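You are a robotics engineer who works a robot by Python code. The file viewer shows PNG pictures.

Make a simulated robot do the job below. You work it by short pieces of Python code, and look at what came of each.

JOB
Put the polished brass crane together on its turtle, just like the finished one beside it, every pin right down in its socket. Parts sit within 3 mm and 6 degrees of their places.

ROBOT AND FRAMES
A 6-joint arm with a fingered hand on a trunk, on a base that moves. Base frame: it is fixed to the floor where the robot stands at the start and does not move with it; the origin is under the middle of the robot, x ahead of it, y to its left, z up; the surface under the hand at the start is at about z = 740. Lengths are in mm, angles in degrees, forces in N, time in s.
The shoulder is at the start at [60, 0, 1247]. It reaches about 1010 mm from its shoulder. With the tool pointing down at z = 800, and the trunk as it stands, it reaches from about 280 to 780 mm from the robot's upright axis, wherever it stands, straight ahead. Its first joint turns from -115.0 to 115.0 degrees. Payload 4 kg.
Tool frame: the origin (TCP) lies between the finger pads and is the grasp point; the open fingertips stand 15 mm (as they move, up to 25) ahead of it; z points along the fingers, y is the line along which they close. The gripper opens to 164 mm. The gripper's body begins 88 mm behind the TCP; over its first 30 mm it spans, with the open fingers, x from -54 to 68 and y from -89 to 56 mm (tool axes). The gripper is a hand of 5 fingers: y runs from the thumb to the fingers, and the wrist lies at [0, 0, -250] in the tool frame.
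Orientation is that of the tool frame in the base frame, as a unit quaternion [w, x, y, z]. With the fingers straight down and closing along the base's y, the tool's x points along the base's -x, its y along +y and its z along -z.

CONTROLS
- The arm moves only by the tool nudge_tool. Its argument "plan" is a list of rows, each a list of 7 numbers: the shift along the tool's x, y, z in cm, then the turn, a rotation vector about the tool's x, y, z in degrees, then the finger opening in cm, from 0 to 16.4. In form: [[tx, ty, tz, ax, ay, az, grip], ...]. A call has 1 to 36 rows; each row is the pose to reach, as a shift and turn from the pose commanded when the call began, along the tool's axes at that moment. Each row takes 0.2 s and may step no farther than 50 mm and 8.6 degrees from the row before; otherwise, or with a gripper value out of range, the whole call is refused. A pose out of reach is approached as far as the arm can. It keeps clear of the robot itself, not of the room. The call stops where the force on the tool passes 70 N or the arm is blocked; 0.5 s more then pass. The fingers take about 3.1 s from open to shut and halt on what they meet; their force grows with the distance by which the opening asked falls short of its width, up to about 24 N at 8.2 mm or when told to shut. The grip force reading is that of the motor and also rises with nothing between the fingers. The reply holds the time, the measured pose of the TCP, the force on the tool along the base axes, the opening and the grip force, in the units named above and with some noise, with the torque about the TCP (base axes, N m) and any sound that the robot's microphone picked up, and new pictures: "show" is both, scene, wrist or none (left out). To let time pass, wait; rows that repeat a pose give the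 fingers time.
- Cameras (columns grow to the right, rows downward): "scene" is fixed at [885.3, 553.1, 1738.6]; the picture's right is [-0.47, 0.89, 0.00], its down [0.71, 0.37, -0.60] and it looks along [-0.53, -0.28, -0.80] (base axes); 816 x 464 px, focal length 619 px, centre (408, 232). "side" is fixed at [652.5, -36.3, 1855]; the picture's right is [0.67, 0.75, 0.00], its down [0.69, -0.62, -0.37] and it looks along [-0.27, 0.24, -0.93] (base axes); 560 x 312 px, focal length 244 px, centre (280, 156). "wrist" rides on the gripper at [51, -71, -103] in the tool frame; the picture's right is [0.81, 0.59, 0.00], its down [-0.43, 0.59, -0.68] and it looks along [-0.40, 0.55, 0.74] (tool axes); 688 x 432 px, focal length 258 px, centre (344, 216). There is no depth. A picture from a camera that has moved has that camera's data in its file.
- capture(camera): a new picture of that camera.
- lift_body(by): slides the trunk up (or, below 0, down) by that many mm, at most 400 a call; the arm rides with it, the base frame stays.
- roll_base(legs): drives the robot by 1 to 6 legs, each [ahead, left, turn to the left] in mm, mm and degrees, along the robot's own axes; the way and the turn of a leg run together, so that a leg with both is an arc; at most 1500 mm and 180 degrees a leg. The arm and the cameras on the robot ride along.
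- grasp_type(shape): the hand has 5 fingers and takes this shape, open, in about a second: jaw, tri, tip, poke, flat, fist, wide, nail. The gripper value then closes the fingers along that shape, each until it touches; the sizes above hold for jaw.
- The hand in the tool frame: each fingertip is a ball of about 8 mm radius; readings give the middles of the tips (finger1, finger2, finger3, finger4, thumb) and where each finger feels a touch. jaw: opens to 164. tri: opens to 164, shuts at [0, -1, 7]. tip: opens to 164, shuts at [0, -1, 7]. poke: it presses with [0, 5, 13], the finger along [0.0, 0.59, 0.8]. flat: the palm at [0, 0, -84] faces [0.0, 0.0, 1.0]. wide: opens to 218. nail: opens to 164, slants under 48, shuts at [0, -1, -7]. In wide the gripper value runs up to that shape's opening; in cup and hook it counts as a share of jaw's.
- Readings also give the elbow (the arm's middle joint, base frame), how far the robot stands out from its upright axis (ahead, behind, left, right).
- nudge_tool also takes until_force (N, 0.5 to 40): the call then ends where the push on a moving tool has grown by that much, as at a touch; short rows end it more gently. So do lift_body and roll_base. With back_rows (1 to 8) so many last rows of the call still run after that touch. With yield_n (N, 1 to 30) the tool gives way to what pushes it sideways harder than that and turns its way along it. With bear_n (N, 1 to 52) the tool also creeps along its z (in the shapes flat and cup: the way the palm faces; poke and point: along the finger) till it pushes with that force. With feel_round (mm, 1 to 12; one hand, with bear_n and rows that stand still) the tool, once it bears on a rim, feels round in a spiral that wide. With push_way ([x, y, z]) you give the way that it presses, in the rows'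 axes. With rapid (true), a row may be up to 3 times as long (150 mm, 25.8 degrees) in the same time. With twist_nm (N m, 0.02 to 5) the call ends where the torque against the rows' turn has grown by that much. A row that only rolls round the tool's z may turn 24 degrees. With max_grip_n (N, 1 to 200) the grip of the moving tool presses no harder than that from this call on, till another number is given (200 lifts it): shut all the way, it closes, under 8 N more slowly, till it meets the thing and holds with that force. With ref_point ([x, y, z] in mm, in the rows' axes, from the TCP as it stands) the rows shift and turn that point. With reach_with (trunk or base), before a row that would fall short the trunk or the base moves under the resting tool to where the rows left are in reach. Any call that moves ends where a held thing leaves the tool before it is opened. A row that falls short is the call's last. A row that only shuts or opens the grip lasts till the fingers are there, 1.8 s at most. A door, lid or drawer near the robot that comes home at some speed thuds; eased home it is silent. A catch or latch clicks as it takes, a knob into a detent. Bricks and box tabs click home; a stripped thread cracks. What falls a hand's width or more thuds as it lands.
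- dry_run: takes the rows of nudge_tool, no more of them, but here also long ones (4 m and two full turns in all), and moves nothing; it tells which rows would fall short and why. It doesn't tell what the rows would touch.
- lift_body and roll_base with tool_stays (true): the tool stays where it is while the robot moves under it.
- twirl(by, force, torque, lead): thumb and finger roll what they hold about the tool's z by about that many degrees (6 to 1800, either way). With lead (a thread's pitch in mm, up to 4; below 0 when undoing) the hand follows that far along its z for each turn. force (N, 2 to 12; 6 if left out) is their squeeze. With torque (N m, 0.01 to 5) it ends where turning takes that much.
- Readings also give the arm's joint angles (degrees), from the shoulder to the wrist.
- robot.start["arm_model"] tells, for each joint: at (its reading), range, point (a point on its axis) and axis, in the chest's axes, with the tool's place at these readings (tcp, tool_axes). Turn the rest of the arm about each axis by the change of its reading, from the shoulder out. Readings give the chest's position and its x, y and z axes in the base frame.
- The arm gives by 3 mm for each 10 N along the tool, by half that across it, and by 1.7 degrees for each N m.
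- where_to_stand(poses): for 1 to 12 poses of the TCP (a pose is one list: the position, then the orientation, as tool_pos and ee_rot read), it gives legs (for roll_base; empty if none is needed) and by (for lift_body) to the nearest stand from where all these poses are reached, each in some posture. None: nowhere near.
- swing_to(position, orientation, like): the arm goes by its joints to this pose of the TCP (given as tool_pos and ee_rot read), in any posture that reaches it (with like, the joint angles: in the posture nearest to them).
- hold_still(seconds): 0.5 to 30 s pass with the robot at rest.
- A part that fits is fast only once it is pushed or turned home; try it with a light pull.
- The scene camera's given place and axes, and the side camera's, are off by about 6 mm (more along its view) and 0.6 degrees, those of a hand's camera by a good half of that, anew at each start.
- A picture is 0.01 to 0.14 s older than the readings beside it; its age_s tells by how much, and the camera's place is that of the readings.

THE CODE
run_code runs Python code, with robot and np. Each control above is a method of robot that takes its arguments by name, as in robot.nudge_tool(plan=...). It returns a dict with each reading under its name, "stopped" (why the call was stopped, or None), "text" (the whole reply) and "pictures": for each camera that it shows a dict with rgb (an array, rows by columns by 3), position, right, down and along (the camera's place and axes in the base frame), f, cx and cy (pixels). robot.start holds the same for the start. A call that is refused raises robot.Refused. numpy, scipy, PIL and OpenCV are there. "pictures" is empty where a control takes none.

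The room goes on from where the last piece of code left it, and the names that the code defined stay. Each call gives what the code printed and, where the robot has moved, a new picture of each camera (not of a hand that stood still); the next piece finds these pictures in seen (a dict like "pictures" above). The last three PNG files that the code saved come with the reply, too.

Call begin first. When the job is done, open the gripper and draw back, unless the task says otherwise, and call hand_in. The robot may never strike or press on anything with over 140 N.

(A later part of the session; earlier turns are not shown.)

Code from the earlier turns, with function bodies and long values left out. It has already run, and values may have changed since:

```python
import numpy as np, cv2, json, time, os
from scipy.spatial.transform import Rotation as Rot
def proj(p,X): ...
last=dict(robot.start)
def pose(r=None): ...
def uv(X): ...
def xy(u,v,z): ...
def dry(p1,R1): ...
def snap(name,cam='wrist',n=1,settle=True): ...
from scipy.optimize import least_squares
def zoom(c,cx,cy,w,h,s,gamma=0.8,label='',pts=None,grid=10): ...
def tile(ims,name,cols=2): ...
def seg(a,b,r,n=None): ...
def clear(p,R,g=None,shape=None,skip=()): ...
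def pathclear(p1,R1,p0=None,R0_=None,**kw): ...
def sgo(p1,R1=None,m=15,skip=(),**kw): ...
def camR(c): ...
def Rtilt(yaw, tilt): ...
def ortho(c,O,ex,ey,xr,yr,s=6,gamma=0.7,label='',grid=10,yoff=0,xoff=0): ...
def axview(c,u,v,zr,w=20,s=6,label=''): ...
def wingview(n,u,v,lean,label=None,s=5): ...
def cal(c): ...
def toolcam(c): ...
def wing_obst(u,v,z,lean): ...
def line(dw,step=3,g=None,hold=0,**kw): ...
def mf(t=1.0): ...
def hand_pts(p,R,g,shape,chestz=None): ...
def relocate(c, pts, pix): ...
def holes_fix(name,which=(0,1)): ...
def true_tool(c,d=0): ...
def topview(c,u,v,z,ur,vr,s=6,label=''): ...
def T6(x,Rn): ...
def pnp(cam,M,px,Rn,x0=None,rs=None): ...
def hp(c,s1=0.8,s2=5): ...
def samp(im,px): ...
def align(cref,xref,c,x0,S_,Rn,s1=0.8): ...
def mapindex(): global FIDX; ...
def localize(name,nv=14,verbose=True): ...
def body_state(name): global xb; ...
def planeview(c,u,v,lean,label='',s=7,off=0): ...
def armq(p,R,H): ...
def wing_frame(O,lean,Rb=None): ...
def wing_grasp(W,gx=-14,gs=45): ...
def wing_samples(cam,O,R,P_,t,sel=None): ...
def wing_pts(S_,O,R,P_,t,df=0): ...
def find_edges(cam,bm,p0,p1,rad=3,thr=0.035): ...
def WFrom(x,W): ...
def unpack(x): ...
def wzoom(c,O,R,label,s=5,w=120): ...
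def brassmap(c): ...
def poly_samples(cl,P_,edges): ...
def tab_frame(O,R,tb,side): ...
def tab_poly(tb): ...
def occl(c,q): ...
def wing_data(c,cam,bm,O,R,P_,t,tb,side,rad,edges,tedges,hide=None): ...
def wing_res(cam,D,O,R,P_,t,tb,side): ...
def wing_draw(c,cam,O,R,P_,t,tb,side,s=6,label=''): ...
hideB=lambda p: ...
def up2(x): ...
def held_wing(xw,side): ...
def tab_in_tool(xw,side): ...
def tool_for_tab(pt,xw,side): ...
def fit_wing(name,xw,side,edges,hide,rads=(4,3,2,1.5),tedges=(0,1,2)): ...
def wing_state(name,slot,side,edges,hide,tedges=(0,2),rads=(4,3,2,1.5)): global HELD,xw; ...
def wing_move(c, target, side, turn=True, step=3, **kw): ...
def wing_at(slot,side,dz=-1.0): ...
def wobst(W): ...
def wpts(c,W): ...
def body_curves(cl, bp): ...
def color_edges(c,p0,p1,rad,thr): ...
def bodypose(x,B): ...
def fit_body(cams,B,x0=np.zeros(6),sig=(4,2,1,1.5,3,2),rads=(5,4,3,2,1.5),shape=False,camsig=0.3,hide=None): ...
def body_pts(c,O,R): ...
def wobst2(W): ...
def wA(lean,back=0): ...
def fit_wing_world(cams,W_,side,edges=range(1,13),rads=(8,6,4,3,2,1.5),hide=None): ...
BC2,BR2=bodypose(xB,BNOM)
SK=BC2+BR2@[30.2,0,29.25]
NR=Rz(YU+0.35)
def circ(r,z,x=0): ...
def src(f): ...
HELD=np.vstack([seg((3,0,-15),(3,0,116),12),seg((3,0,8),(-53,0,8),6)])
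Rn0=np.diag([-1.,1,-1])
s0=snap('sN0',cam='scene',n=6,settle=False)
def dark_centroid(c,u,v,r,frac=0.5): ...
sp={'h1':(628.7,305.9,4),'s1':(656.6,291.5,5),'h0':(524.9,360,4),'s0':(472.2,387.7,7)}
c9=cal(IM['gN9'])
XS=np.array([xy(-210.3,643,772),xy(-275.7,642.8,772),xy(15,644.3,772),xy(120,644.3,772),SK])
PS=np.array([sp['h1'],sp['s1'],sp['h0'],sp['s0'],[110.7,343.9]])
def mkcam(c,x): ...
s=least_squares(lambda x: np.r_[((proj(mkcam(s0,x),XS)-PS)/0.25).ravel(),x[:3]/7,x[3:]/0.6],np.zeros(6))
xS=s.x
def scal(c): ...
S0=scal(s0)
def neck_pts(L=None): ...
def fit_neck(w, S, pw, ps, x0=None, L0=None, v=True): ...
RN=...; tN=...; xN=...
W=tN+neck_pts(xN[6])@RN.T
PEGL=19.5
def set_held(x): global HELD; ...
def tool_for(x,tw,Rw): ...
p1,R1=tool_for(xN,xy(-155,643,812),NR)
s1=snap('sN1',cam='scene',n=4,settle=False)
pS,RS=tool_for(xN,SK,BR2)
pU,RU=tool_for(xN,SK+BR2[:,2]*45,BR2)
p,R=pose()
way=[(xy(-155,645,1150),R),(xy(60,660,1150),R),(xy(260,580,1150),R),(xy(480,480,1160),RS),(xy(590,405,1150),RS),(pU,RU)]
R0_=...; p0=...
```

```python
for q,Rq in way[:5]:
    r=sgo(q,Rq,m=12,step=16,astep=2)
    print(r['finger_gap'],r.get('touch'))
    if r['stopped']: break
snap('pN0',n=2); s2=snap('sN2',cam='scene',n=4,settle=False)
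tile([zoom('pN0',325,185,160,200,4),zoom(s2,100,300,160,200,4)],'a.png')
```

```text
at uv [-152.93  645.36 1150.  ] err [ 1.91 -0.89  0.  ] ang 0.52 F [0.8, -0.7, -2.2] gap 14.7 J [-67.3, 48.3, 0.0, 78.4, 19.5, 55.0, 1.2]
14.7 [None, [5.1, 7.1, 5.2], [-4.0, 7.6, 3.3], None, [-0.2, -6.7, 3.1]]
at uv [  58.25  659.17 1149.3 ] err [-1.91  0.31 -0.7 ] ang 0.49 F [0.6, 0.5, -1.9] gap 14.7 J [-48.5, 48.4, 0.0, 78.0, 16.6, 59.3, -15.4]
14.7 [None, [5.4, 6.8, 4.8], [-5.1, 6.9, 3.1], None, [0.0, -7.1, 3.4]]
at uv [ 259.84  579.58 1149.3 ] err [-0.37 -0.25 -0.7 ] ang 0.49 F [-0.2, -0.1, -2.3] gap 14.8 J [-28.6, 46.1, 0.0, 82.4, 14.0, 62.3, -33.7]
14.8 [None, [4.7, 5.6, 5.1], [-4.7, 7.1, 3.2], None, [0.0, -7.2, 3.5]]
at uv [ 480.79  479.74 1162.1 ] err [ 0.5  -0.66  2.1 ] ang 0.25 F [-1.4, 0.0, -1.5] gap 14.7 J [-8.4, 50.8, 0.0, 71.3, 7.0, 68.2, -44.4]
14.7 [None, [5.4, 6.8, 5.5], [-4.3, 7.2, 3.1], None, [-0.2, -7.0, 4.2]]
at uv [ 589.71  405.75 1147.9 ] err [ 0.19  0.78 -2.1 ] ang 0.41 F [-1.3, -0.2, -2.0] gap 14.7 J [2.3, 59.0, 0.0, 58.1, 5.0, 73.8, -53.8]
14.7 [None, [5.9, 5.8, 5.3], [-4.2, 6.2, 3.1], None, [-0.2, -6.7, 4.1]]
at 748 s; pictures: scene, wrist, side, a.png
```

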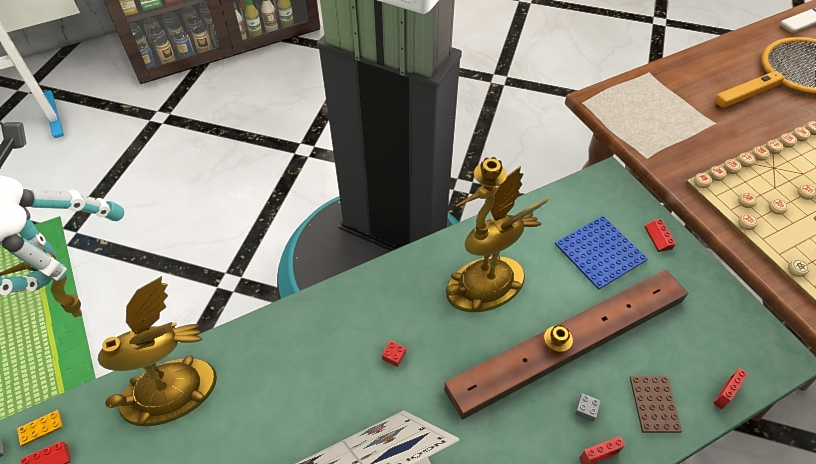

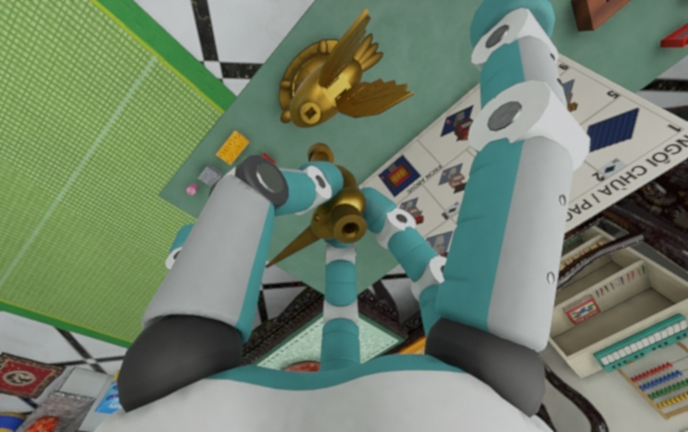

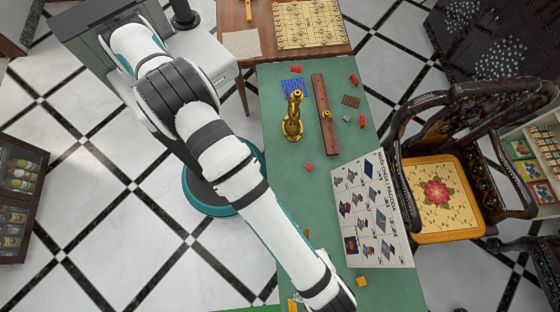

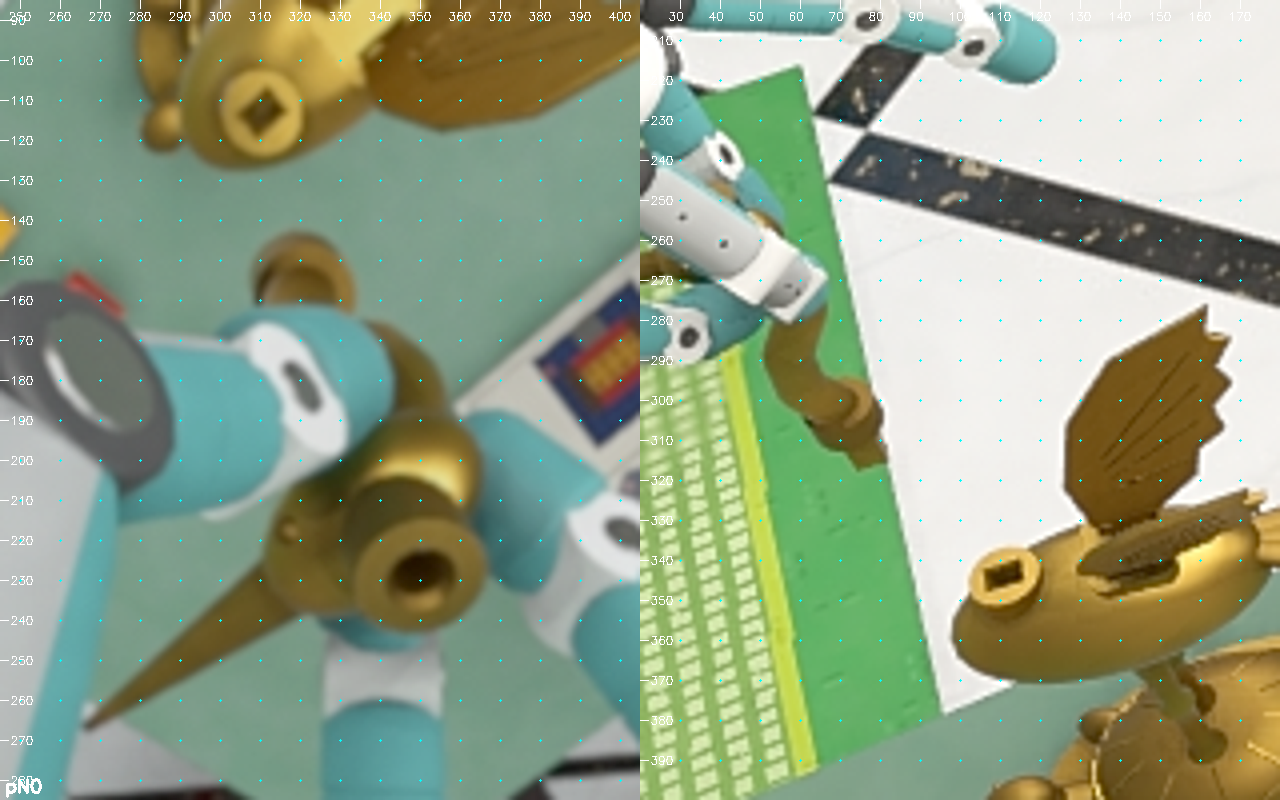

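```python
pU,RU=tool_for(xN,SK+BR2[:,2]*50,BR2)
sgo(pU,RU,m=12,step=8,astep=2)
snap('pN1',n=3); s3=snap('sN3',cam='scene',n=4,settle=False)
w=localize('pN1'); S3=scal(s3)
pt,Rt=true_tool(w); t,Rr=T6(xN[:6],Rn0); W=pt+(t+neck_pts()@Rr.T)@Rt.T
skp=SK+np.vstack([circ(12.5,0),[[a*6.55,b*4.9,0] for a,b in((1,1),(1,-1),(-1,-1),(-1,1))]])@BR2.T
W=np.vstack([W,skp])
tile([zoom(w,319,143,50,50,14,gamma=0.7,pts=proj(w,W)),zoom(w,350,228,44,44,16,gamma=0.7,pts=proj(w,W)),zoom(S3,103,335,44,44,16,pts=proj(S3,W)),zoom(w,275,258,44,44,16,pts=proj(w,W))],'a.png')
tile([zoom(w,319,143,50,50,14,gamma=0.7),zoom(S3,103,335,44,44,16)],'b.png')
```

```text
at uv [ 582.08  397.99 1077.2 ] err [-2.    0.31 -0.11] ang 0.31 F [0.4, -0.2, -1.4] gap 15.3 J [2.5, 63.8, 0.0, 60.1, 5.1, 67.2, -54.5]
loc pN1 n 117 inl 85 x [ 0.87  0.21  1.52 -0.05 -0.01 -0.01] sd [0.23 0.4  0.17]
at 752 s; pictures: scene, wrist, side, a.png, b.png
```

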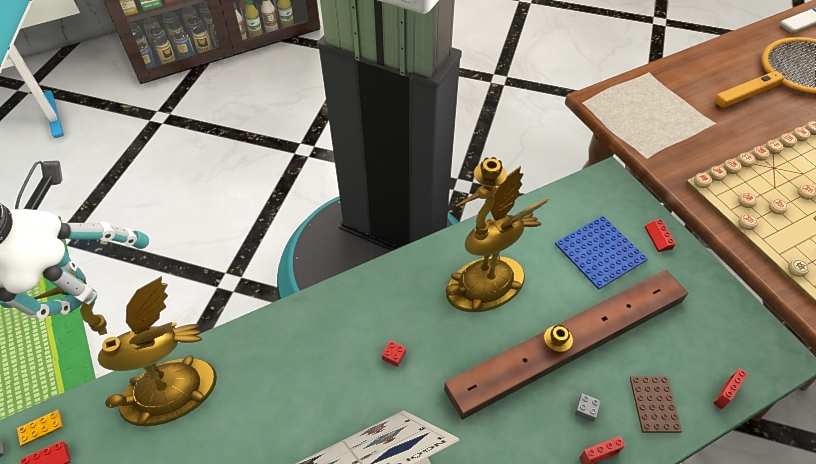

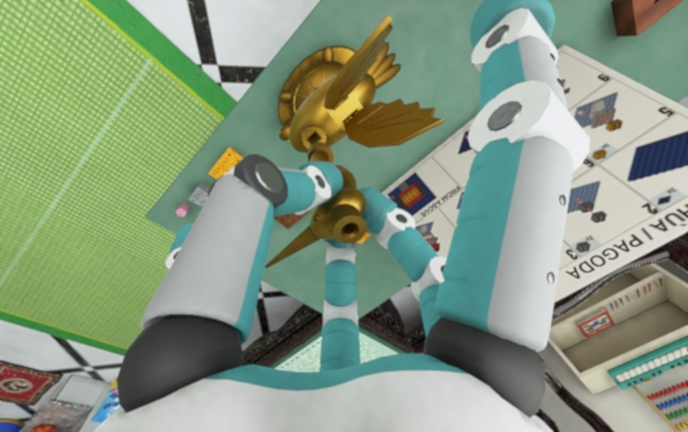

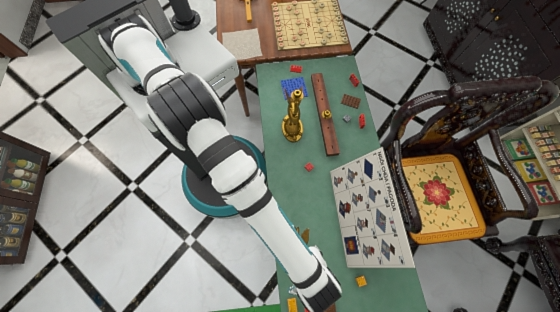

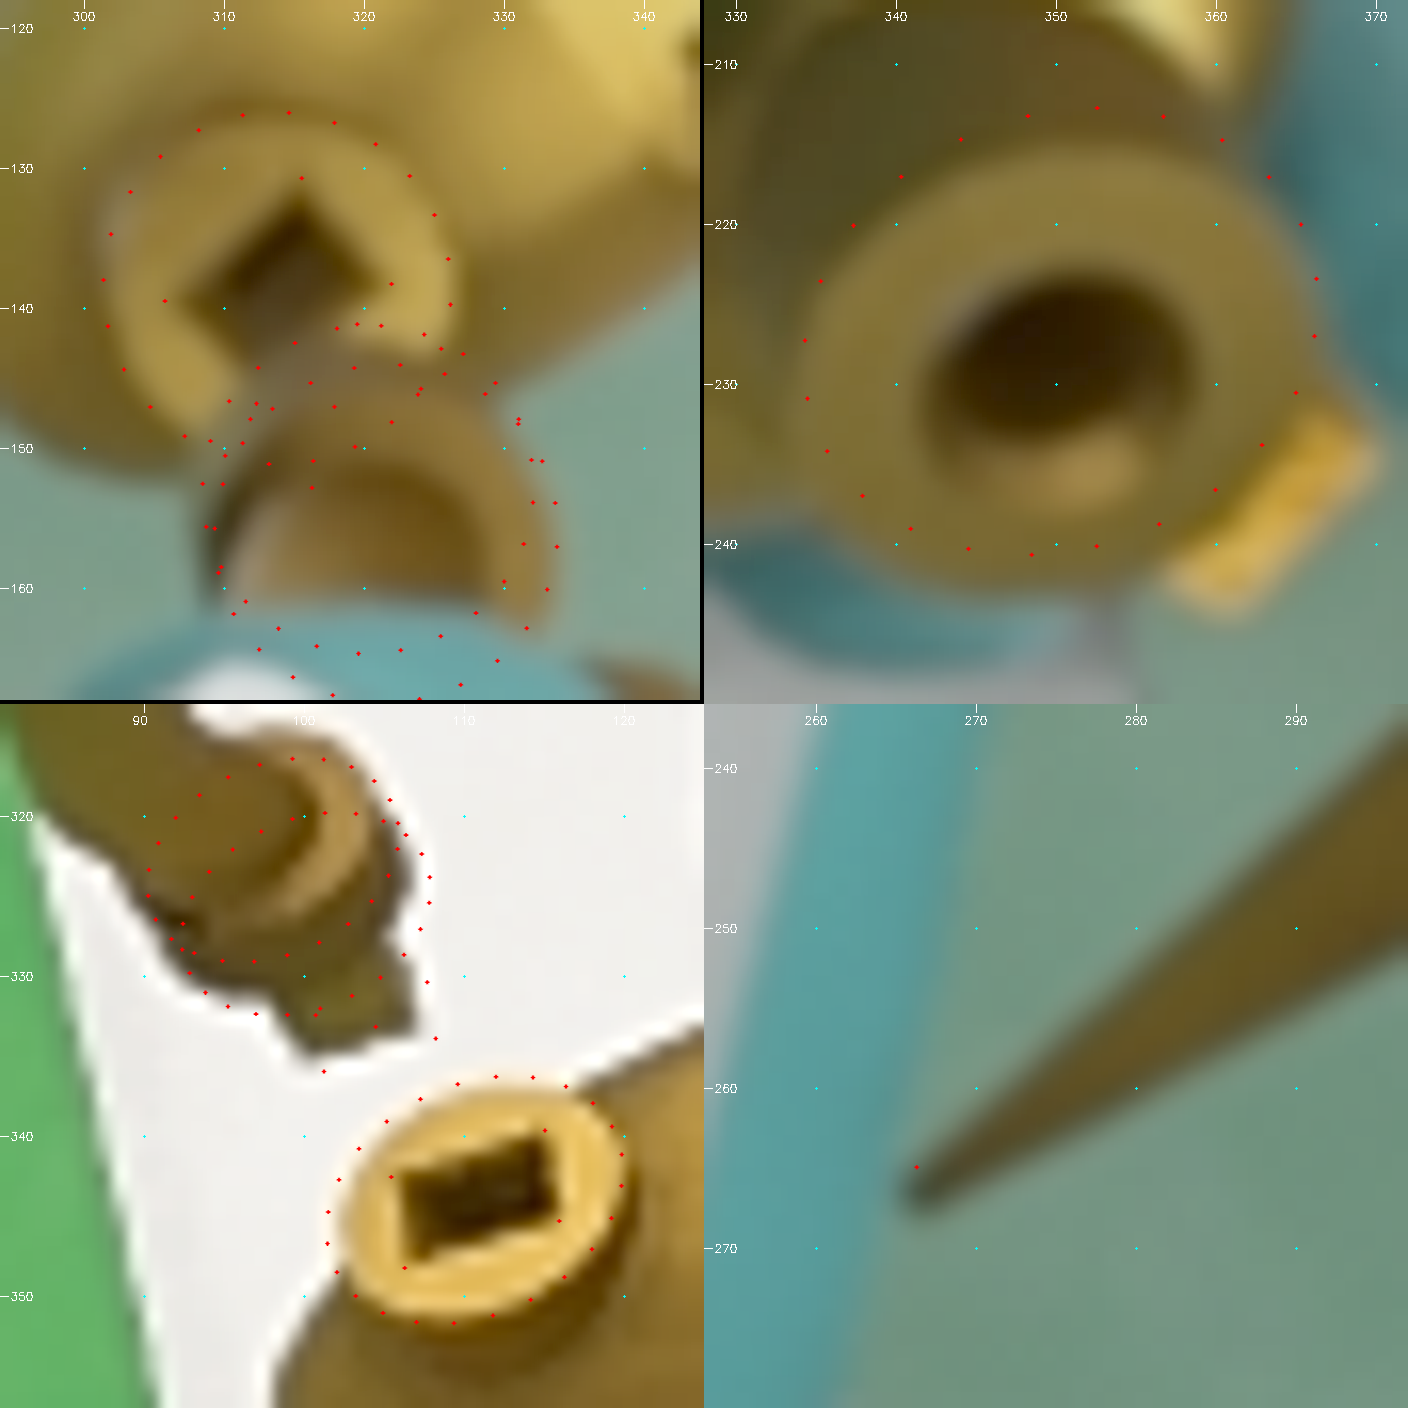

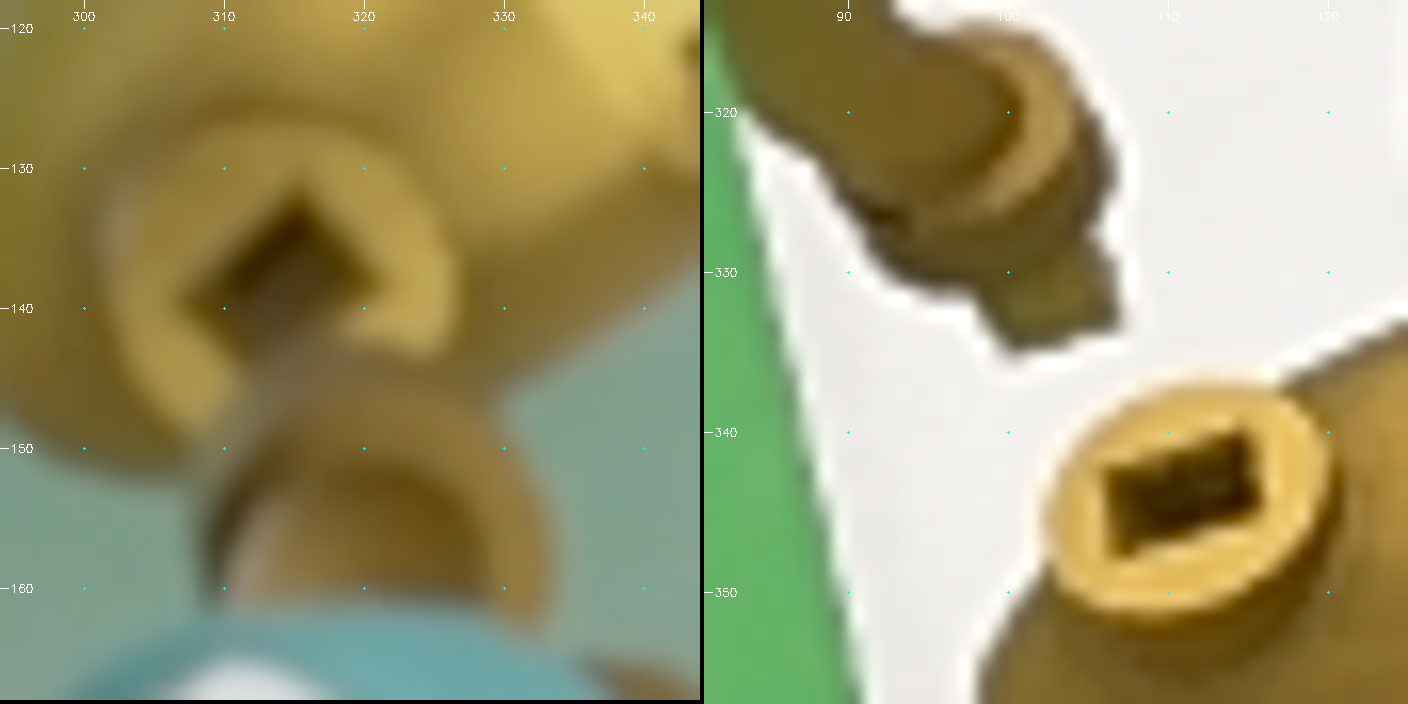

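```python
def npx(cam,w,x,P):
    pt,Rt=true_tool(w); t,Rr=T6(x[:6],Rn0); return proj(cam,pt+Rt@(t+Rr@np.array(P,float)))
pw=dict(top=(350.3,229.3),beak=(265.7,267.3),ctop=npx(w,w,xN,[0,0,9])+[-0.6,1.3])
ps=dict(tip=npx(S3,w,xN,[0,0,-PEGL])+[-1.1,-0.55],cmid=npx(S3,w,xN,[0,0,4.5])+[-0.7,-0.8])
xN1,(tN,RN)=fit_neck(w,S3,pw,ps,x0=xN,L0=1)
def rel(tN,RN,L=PEGL):
    print('tip in socket frame',BR2.T@(tN-RN[:,2]*L-SK),'rot',Rot.from_matrix(BR2.T@RN).as_rotvec(degrees=True))
rel(tN,RN)
W=np.vstack([tN+neck_pts()@RN.T,skp])
tile([zoom(w,319,143,50,50,14,gamma=0.7,pts=proj(w,W)),zoom(w,350,228,44,44,16,gamma=0.7,pts=proj(w,W)),zoom(S3,103,335,44,44,16,pts=proj(S3,W)),zoom(w,275,258,44,44,16,pts=proj(w,W))],'a.png')
```

```text
x [-25.67   4.73  88.06  -3.21 -16.59  -1.06  19.39   0.07  -0.21] res [ 0.1 -0.1 -0.2  0.3  0.1 -0.4  0.5 -0.2 -0.6  0.6 -0.1  0.2 -0.5] sd [0.39 0.34 0.45 0.23 0.16 0.34 0.69 0.26 0.32]
tip in socket frame [ 0.25  0.27 32.66] rot [ 0.09 -0.4   0.25]
at 752 s; pictures: a.png
```

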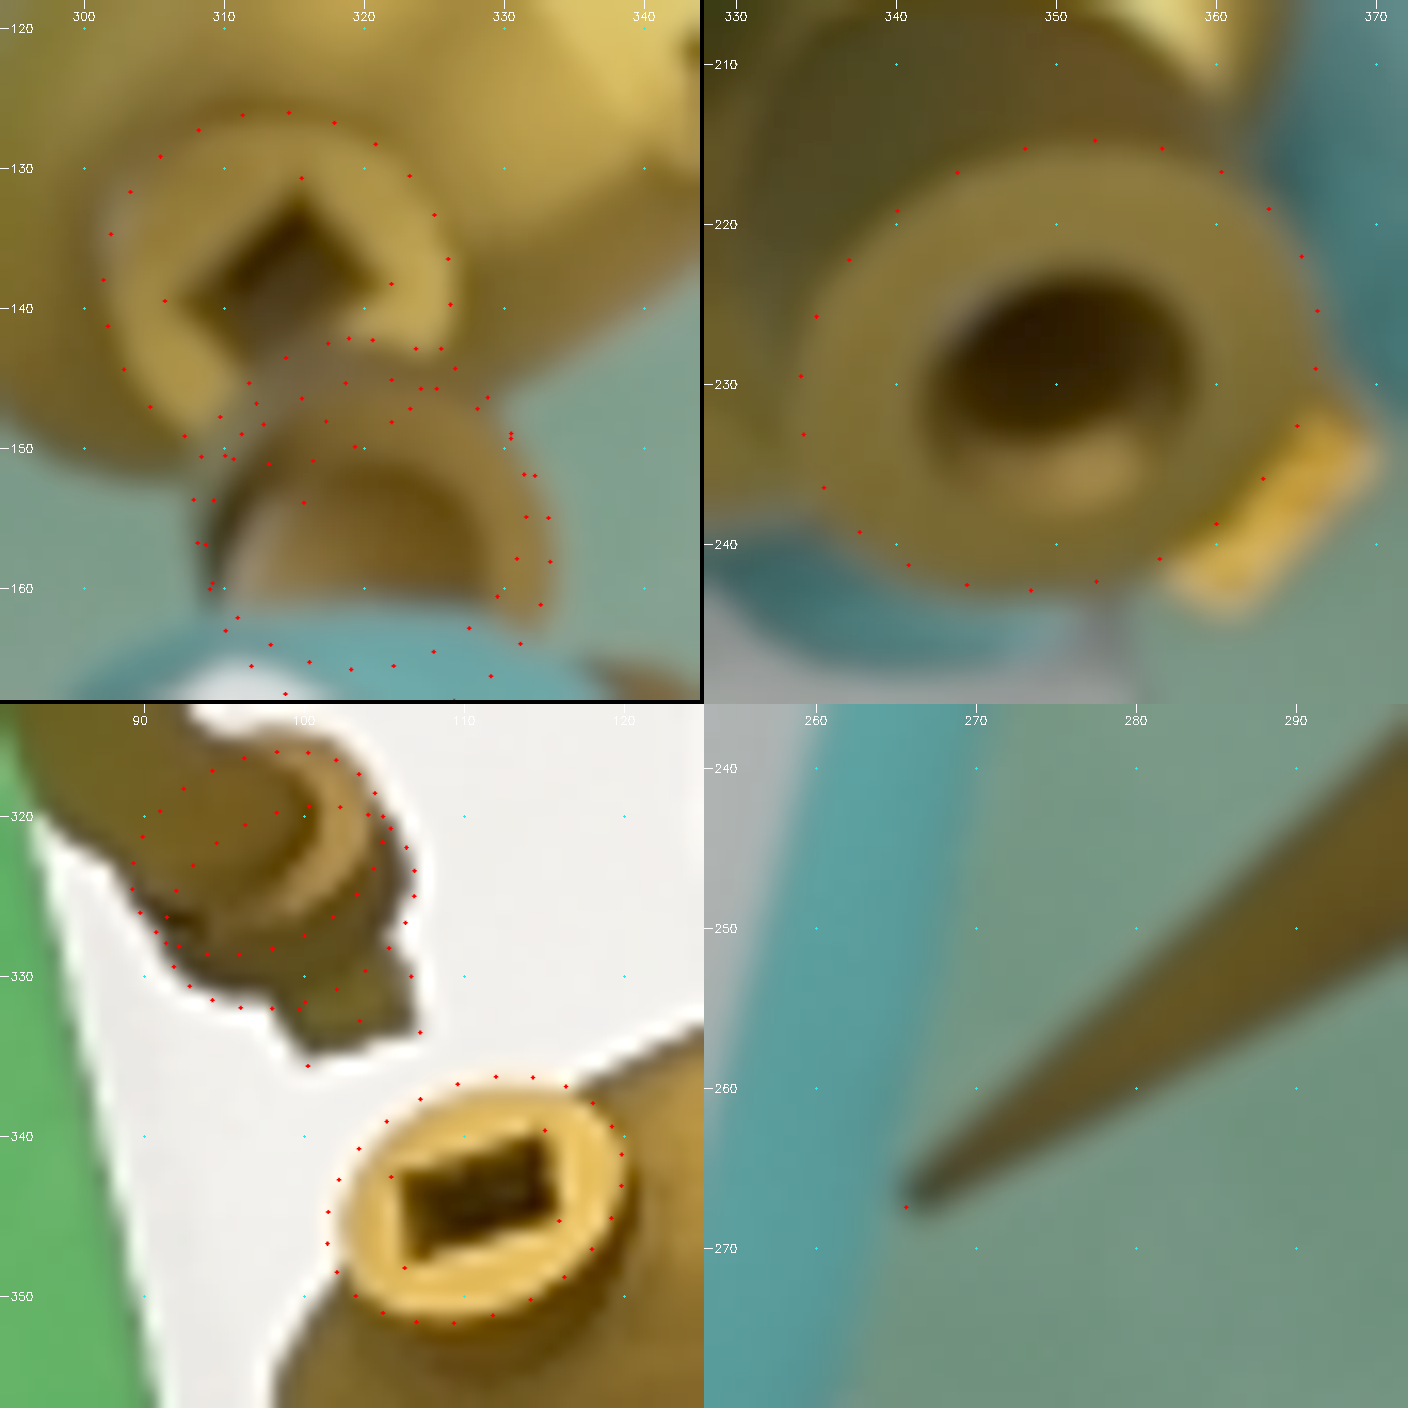

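```python
xN=xN1.copy(); set_held(xN)
line(BR2@[-0.25,-0.27,-27.5],step=3,until_force=2.5)
def lookN(k):
    global w,S3,tN,RN
    snap(f'pN{k}',n=2); s3=snap(f'sN{k+2}',cam='scene',n=3,settle=False)
    w=localize(f'pN{k}'); S3=scal(s3)
    pt,Rt=true_tool(w); t,Rr=T6(xN[:6],Rn0); tN,RN=pt+Rt@t,Rt@Rr; rel(tN,RN)
    W=np.vstack([tN+neck_pts()@RN.T,skp])
    tile([zoom(w,319,150,44,44,16,gamma=0.7,pts=proj(w,W)),zoom(w,350,228,44,44,16,gamma=0.7,pts=proj(w,W)),zoom(S3,107,338,44,44,16,pts=proj(S3,W)),zoom(S3,107,338,44,44,16)],'a.png')
lookN(2); print(mf(1.0),pose()[0])
```

```text
loc pN2 n 114 inl 87 x [ 0.66  0.1  -0.08 -0.05  0.    0.06] sd [0.23 0.41 0.15]
tip in socket frame [ 0.02 -0.16  5.32] rot [ 0.12 -0.4   0.24]
[-0.13  0.01 -1.55] [ 706.7   -7.  1049. ]
at 756 s; pictures: scene, wrist, side, a.png
```

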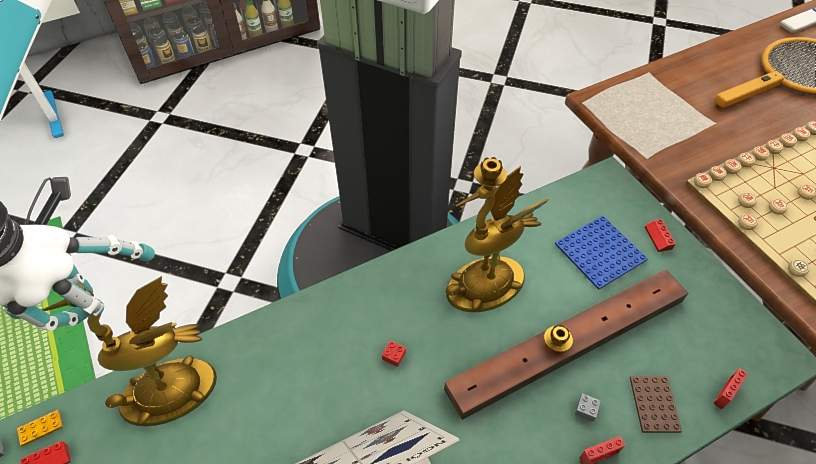

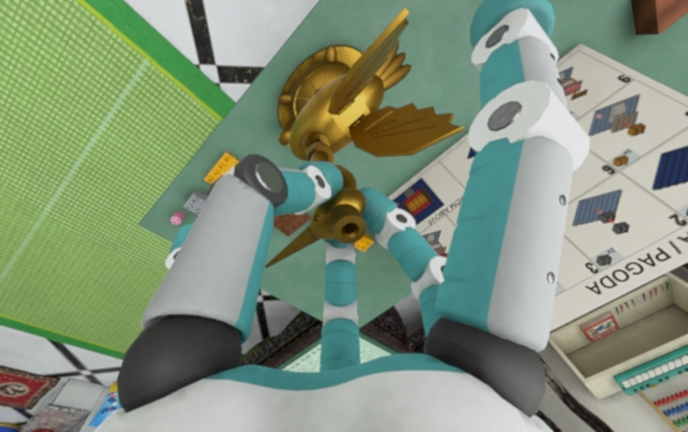

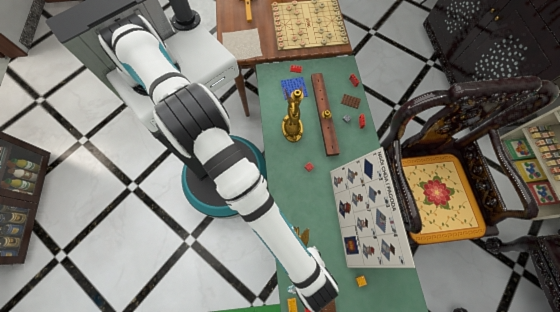

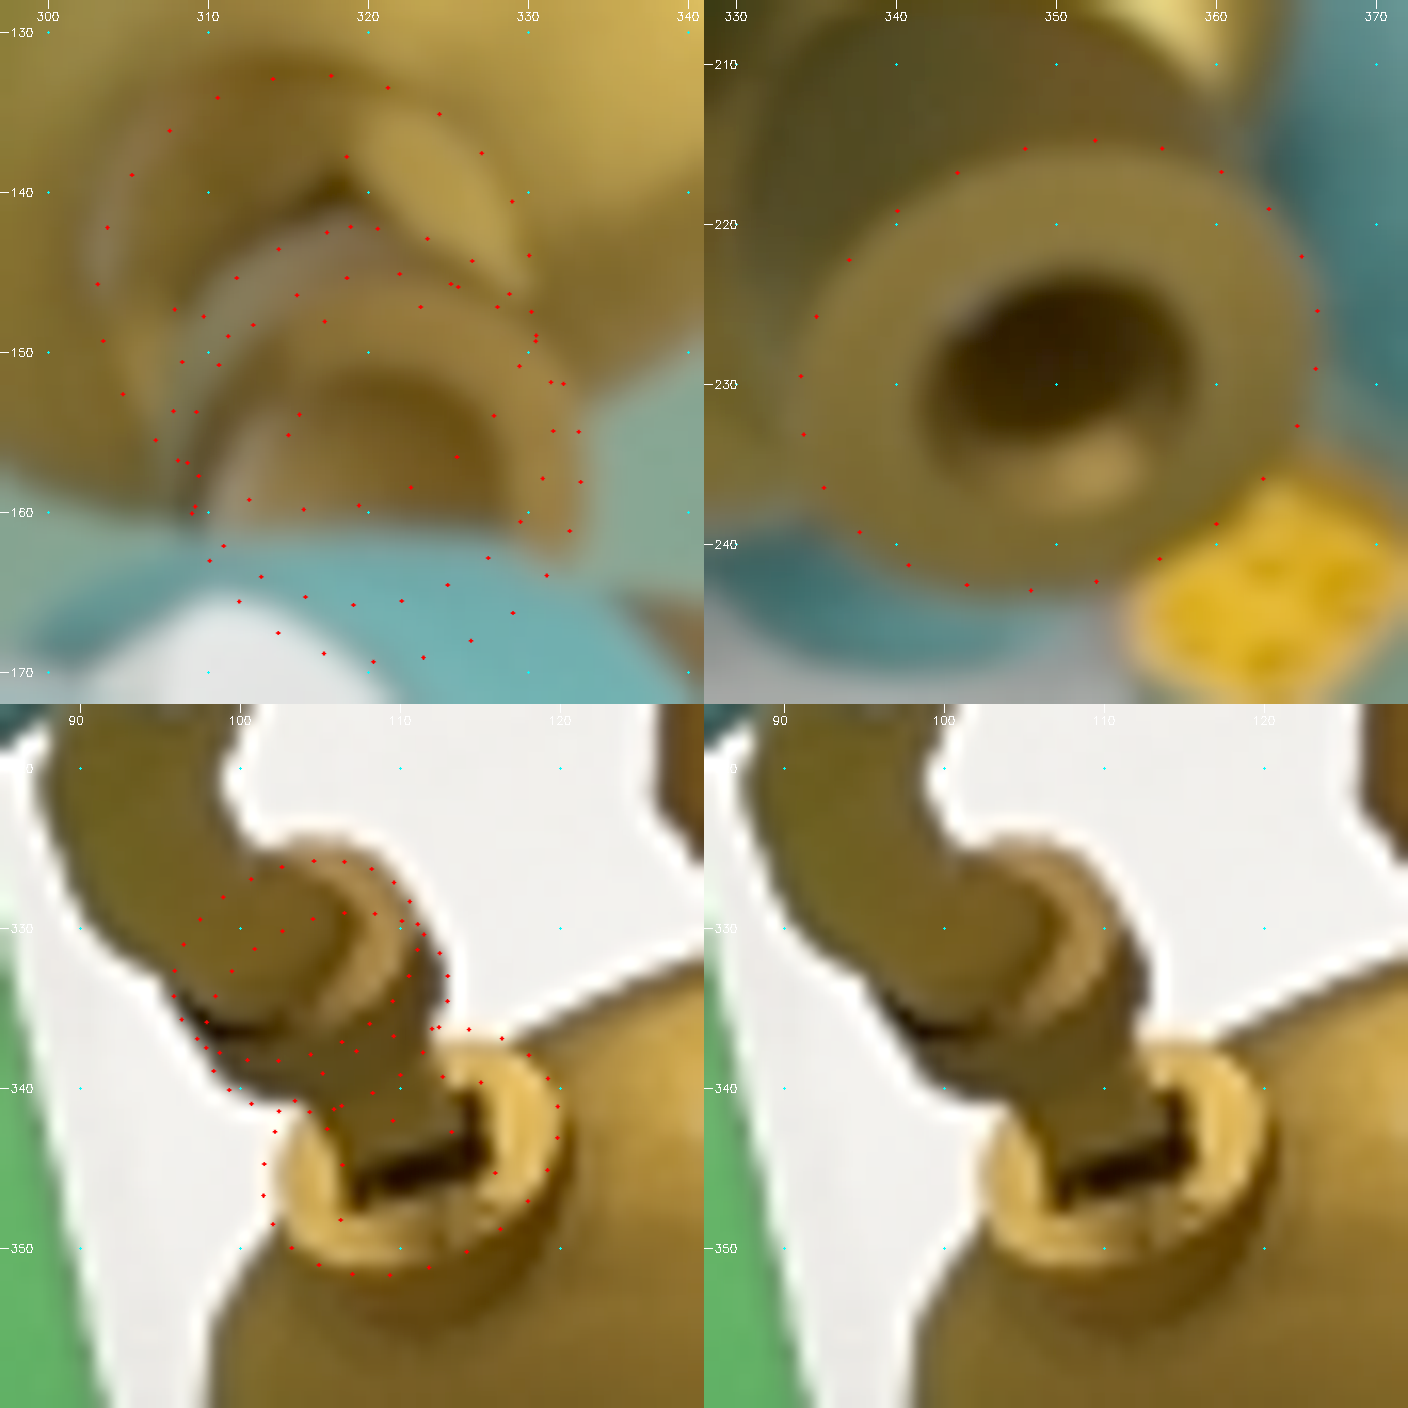

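```python
r=line(BR2@[0,0.1,-15],step=1.0,until_force=2.0)
print(pose()[0],r['force'])
lookN(3); print(mf(1.0),pose()[0])
```

```text
[ 709.6   -8.3 1034.8] [-0.4, -0.2, -1.9]
loc pN3 n 113 inl 82 x [ 0.68  0.52  1.51 -0.01  0.07  0.08] sd [0.23 0.39 0.14]
tip in socket frame [ 0.24  0.23 -9.74] rot [ 0.13 -0.39  0.24]
[-0.02  0.43 -1.87] [ 709.5   -8.3 1034.8]
at 761 s; pictures: scene, wrist, side, a.png
```

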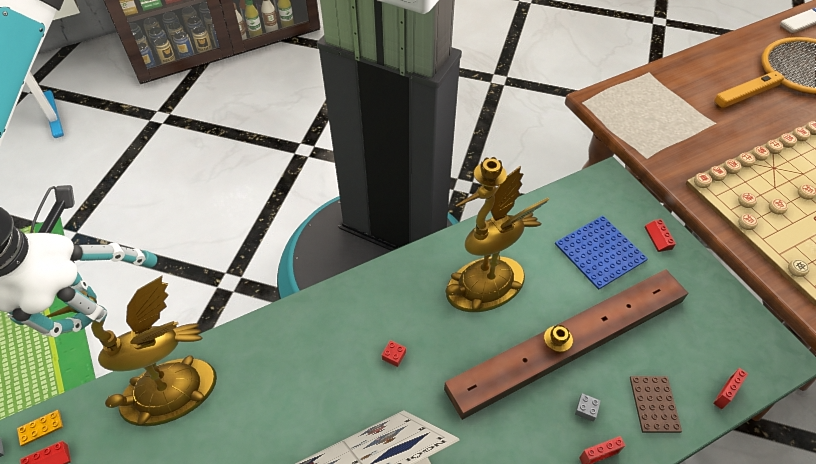

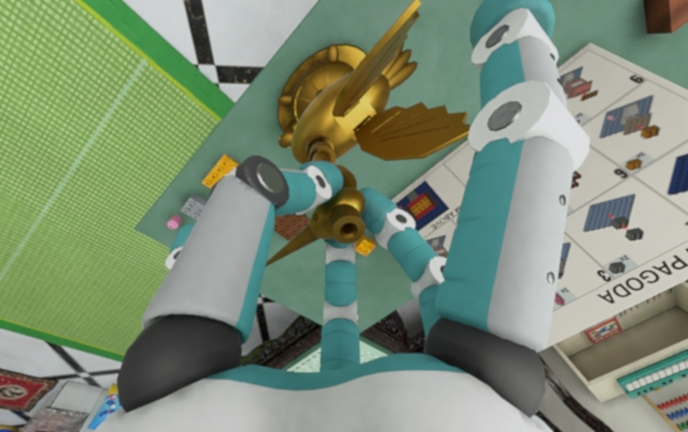

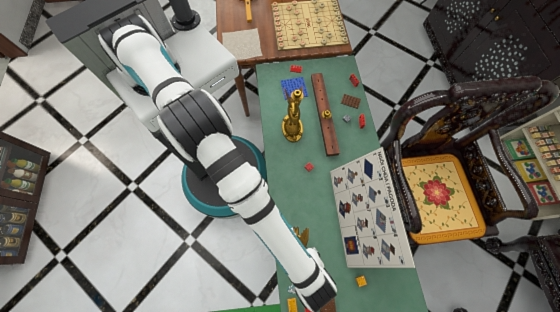

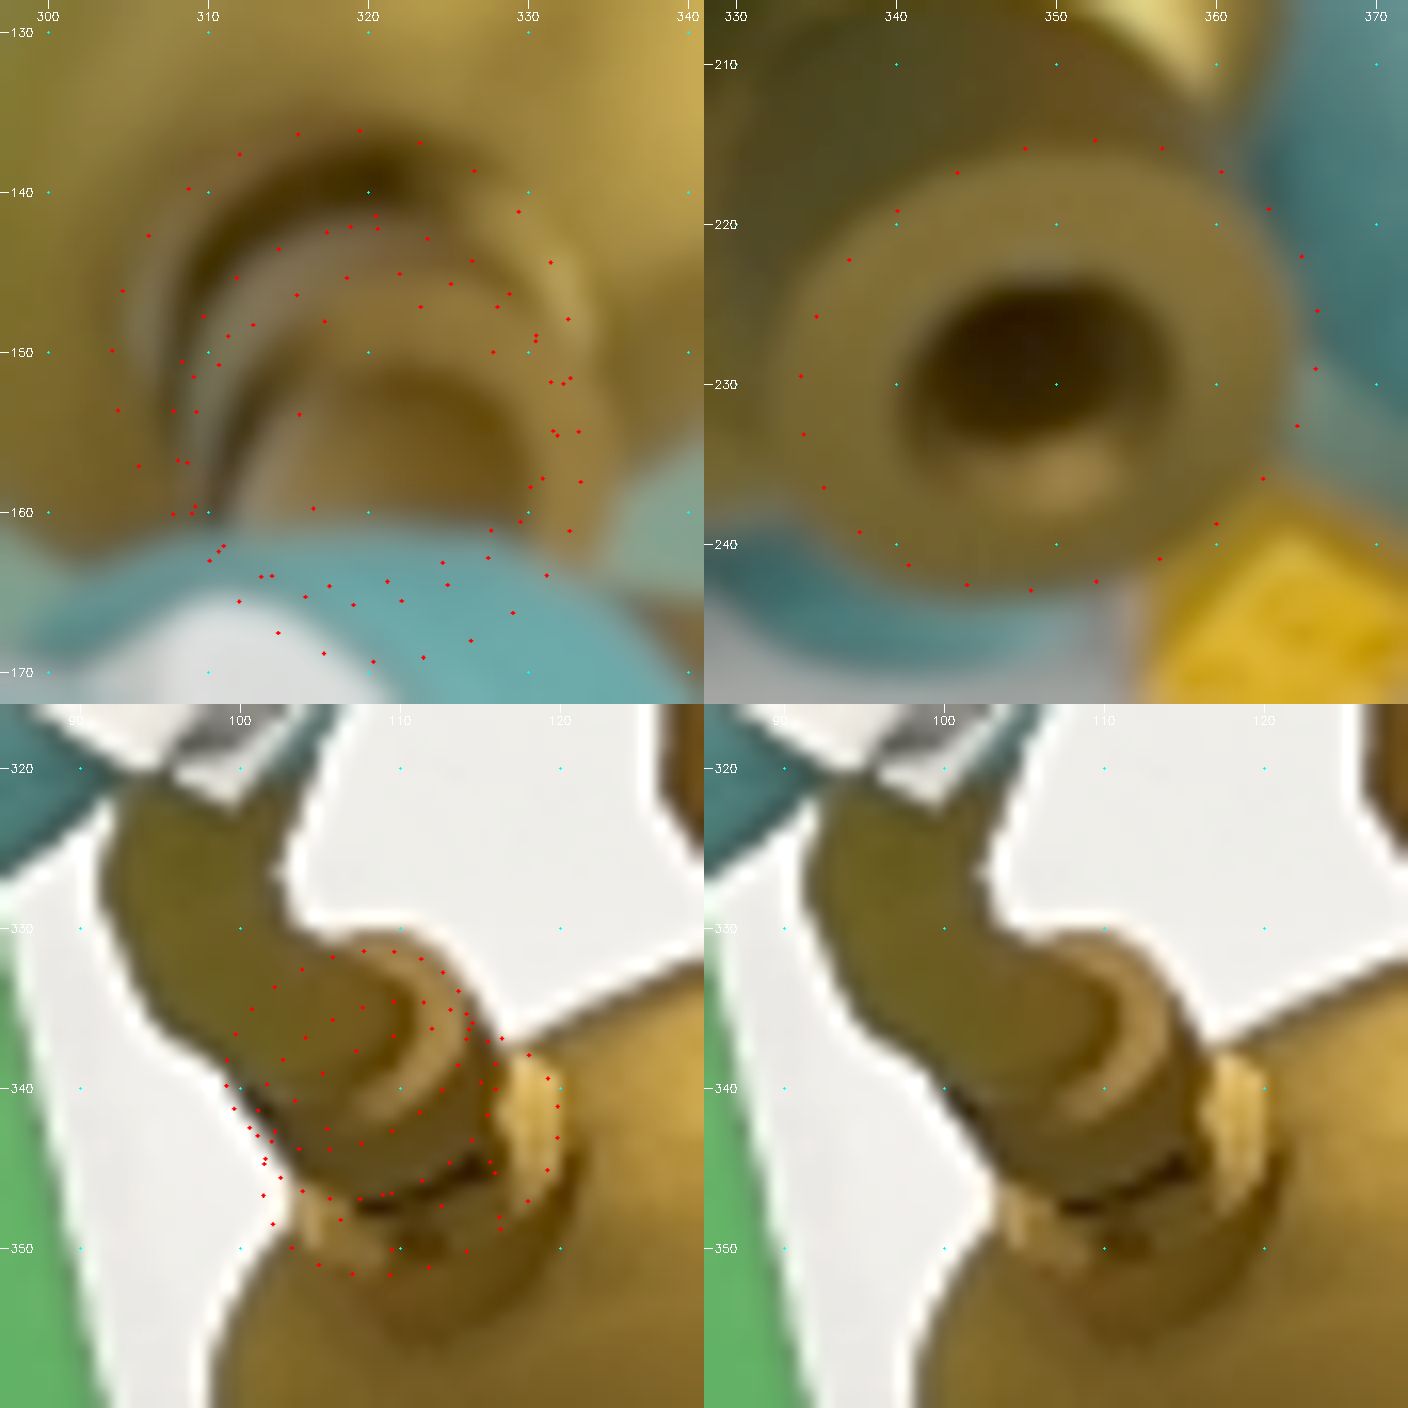

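```python
r=line(BR2@[0,0,-13],step=0.8,until_force=3.0)
print(pose()[0],r['force'])
lookN(4); print(mf(1.0),pose()[0],clear(*pose()))
```

```text
STOP: stopped in row 17: the force on the tool changed by as much as was asked; the commanded pose now lies on the row's line, as far along as the tool got
[ 709.6   -9.2 1024.4] [0.2, 1.0, -0.3]
loc pN4 n 124 inl 93 x [-0.13 -0.18 -0.53 -0.03 -0.01 -0.01] sd [0.25 0.41 0.13]
tip in socket frame [  0.79   0.44 -20.79] rot [ 0.1  -0.4   0.25]
[-0.05  0.23 -0.66] [ 709.6   -9.3 1024.5] {'ref': 408, 'card': 264, 'cup': 615, 'rack': 492, 'leg0': 28, 'turtle': 127, 'leg1': 29, 'body': -18, 'wN': 18, 'wF': 18, 'table': 173}
at 766 s; pictures: scene, wrist, side, a.png
```

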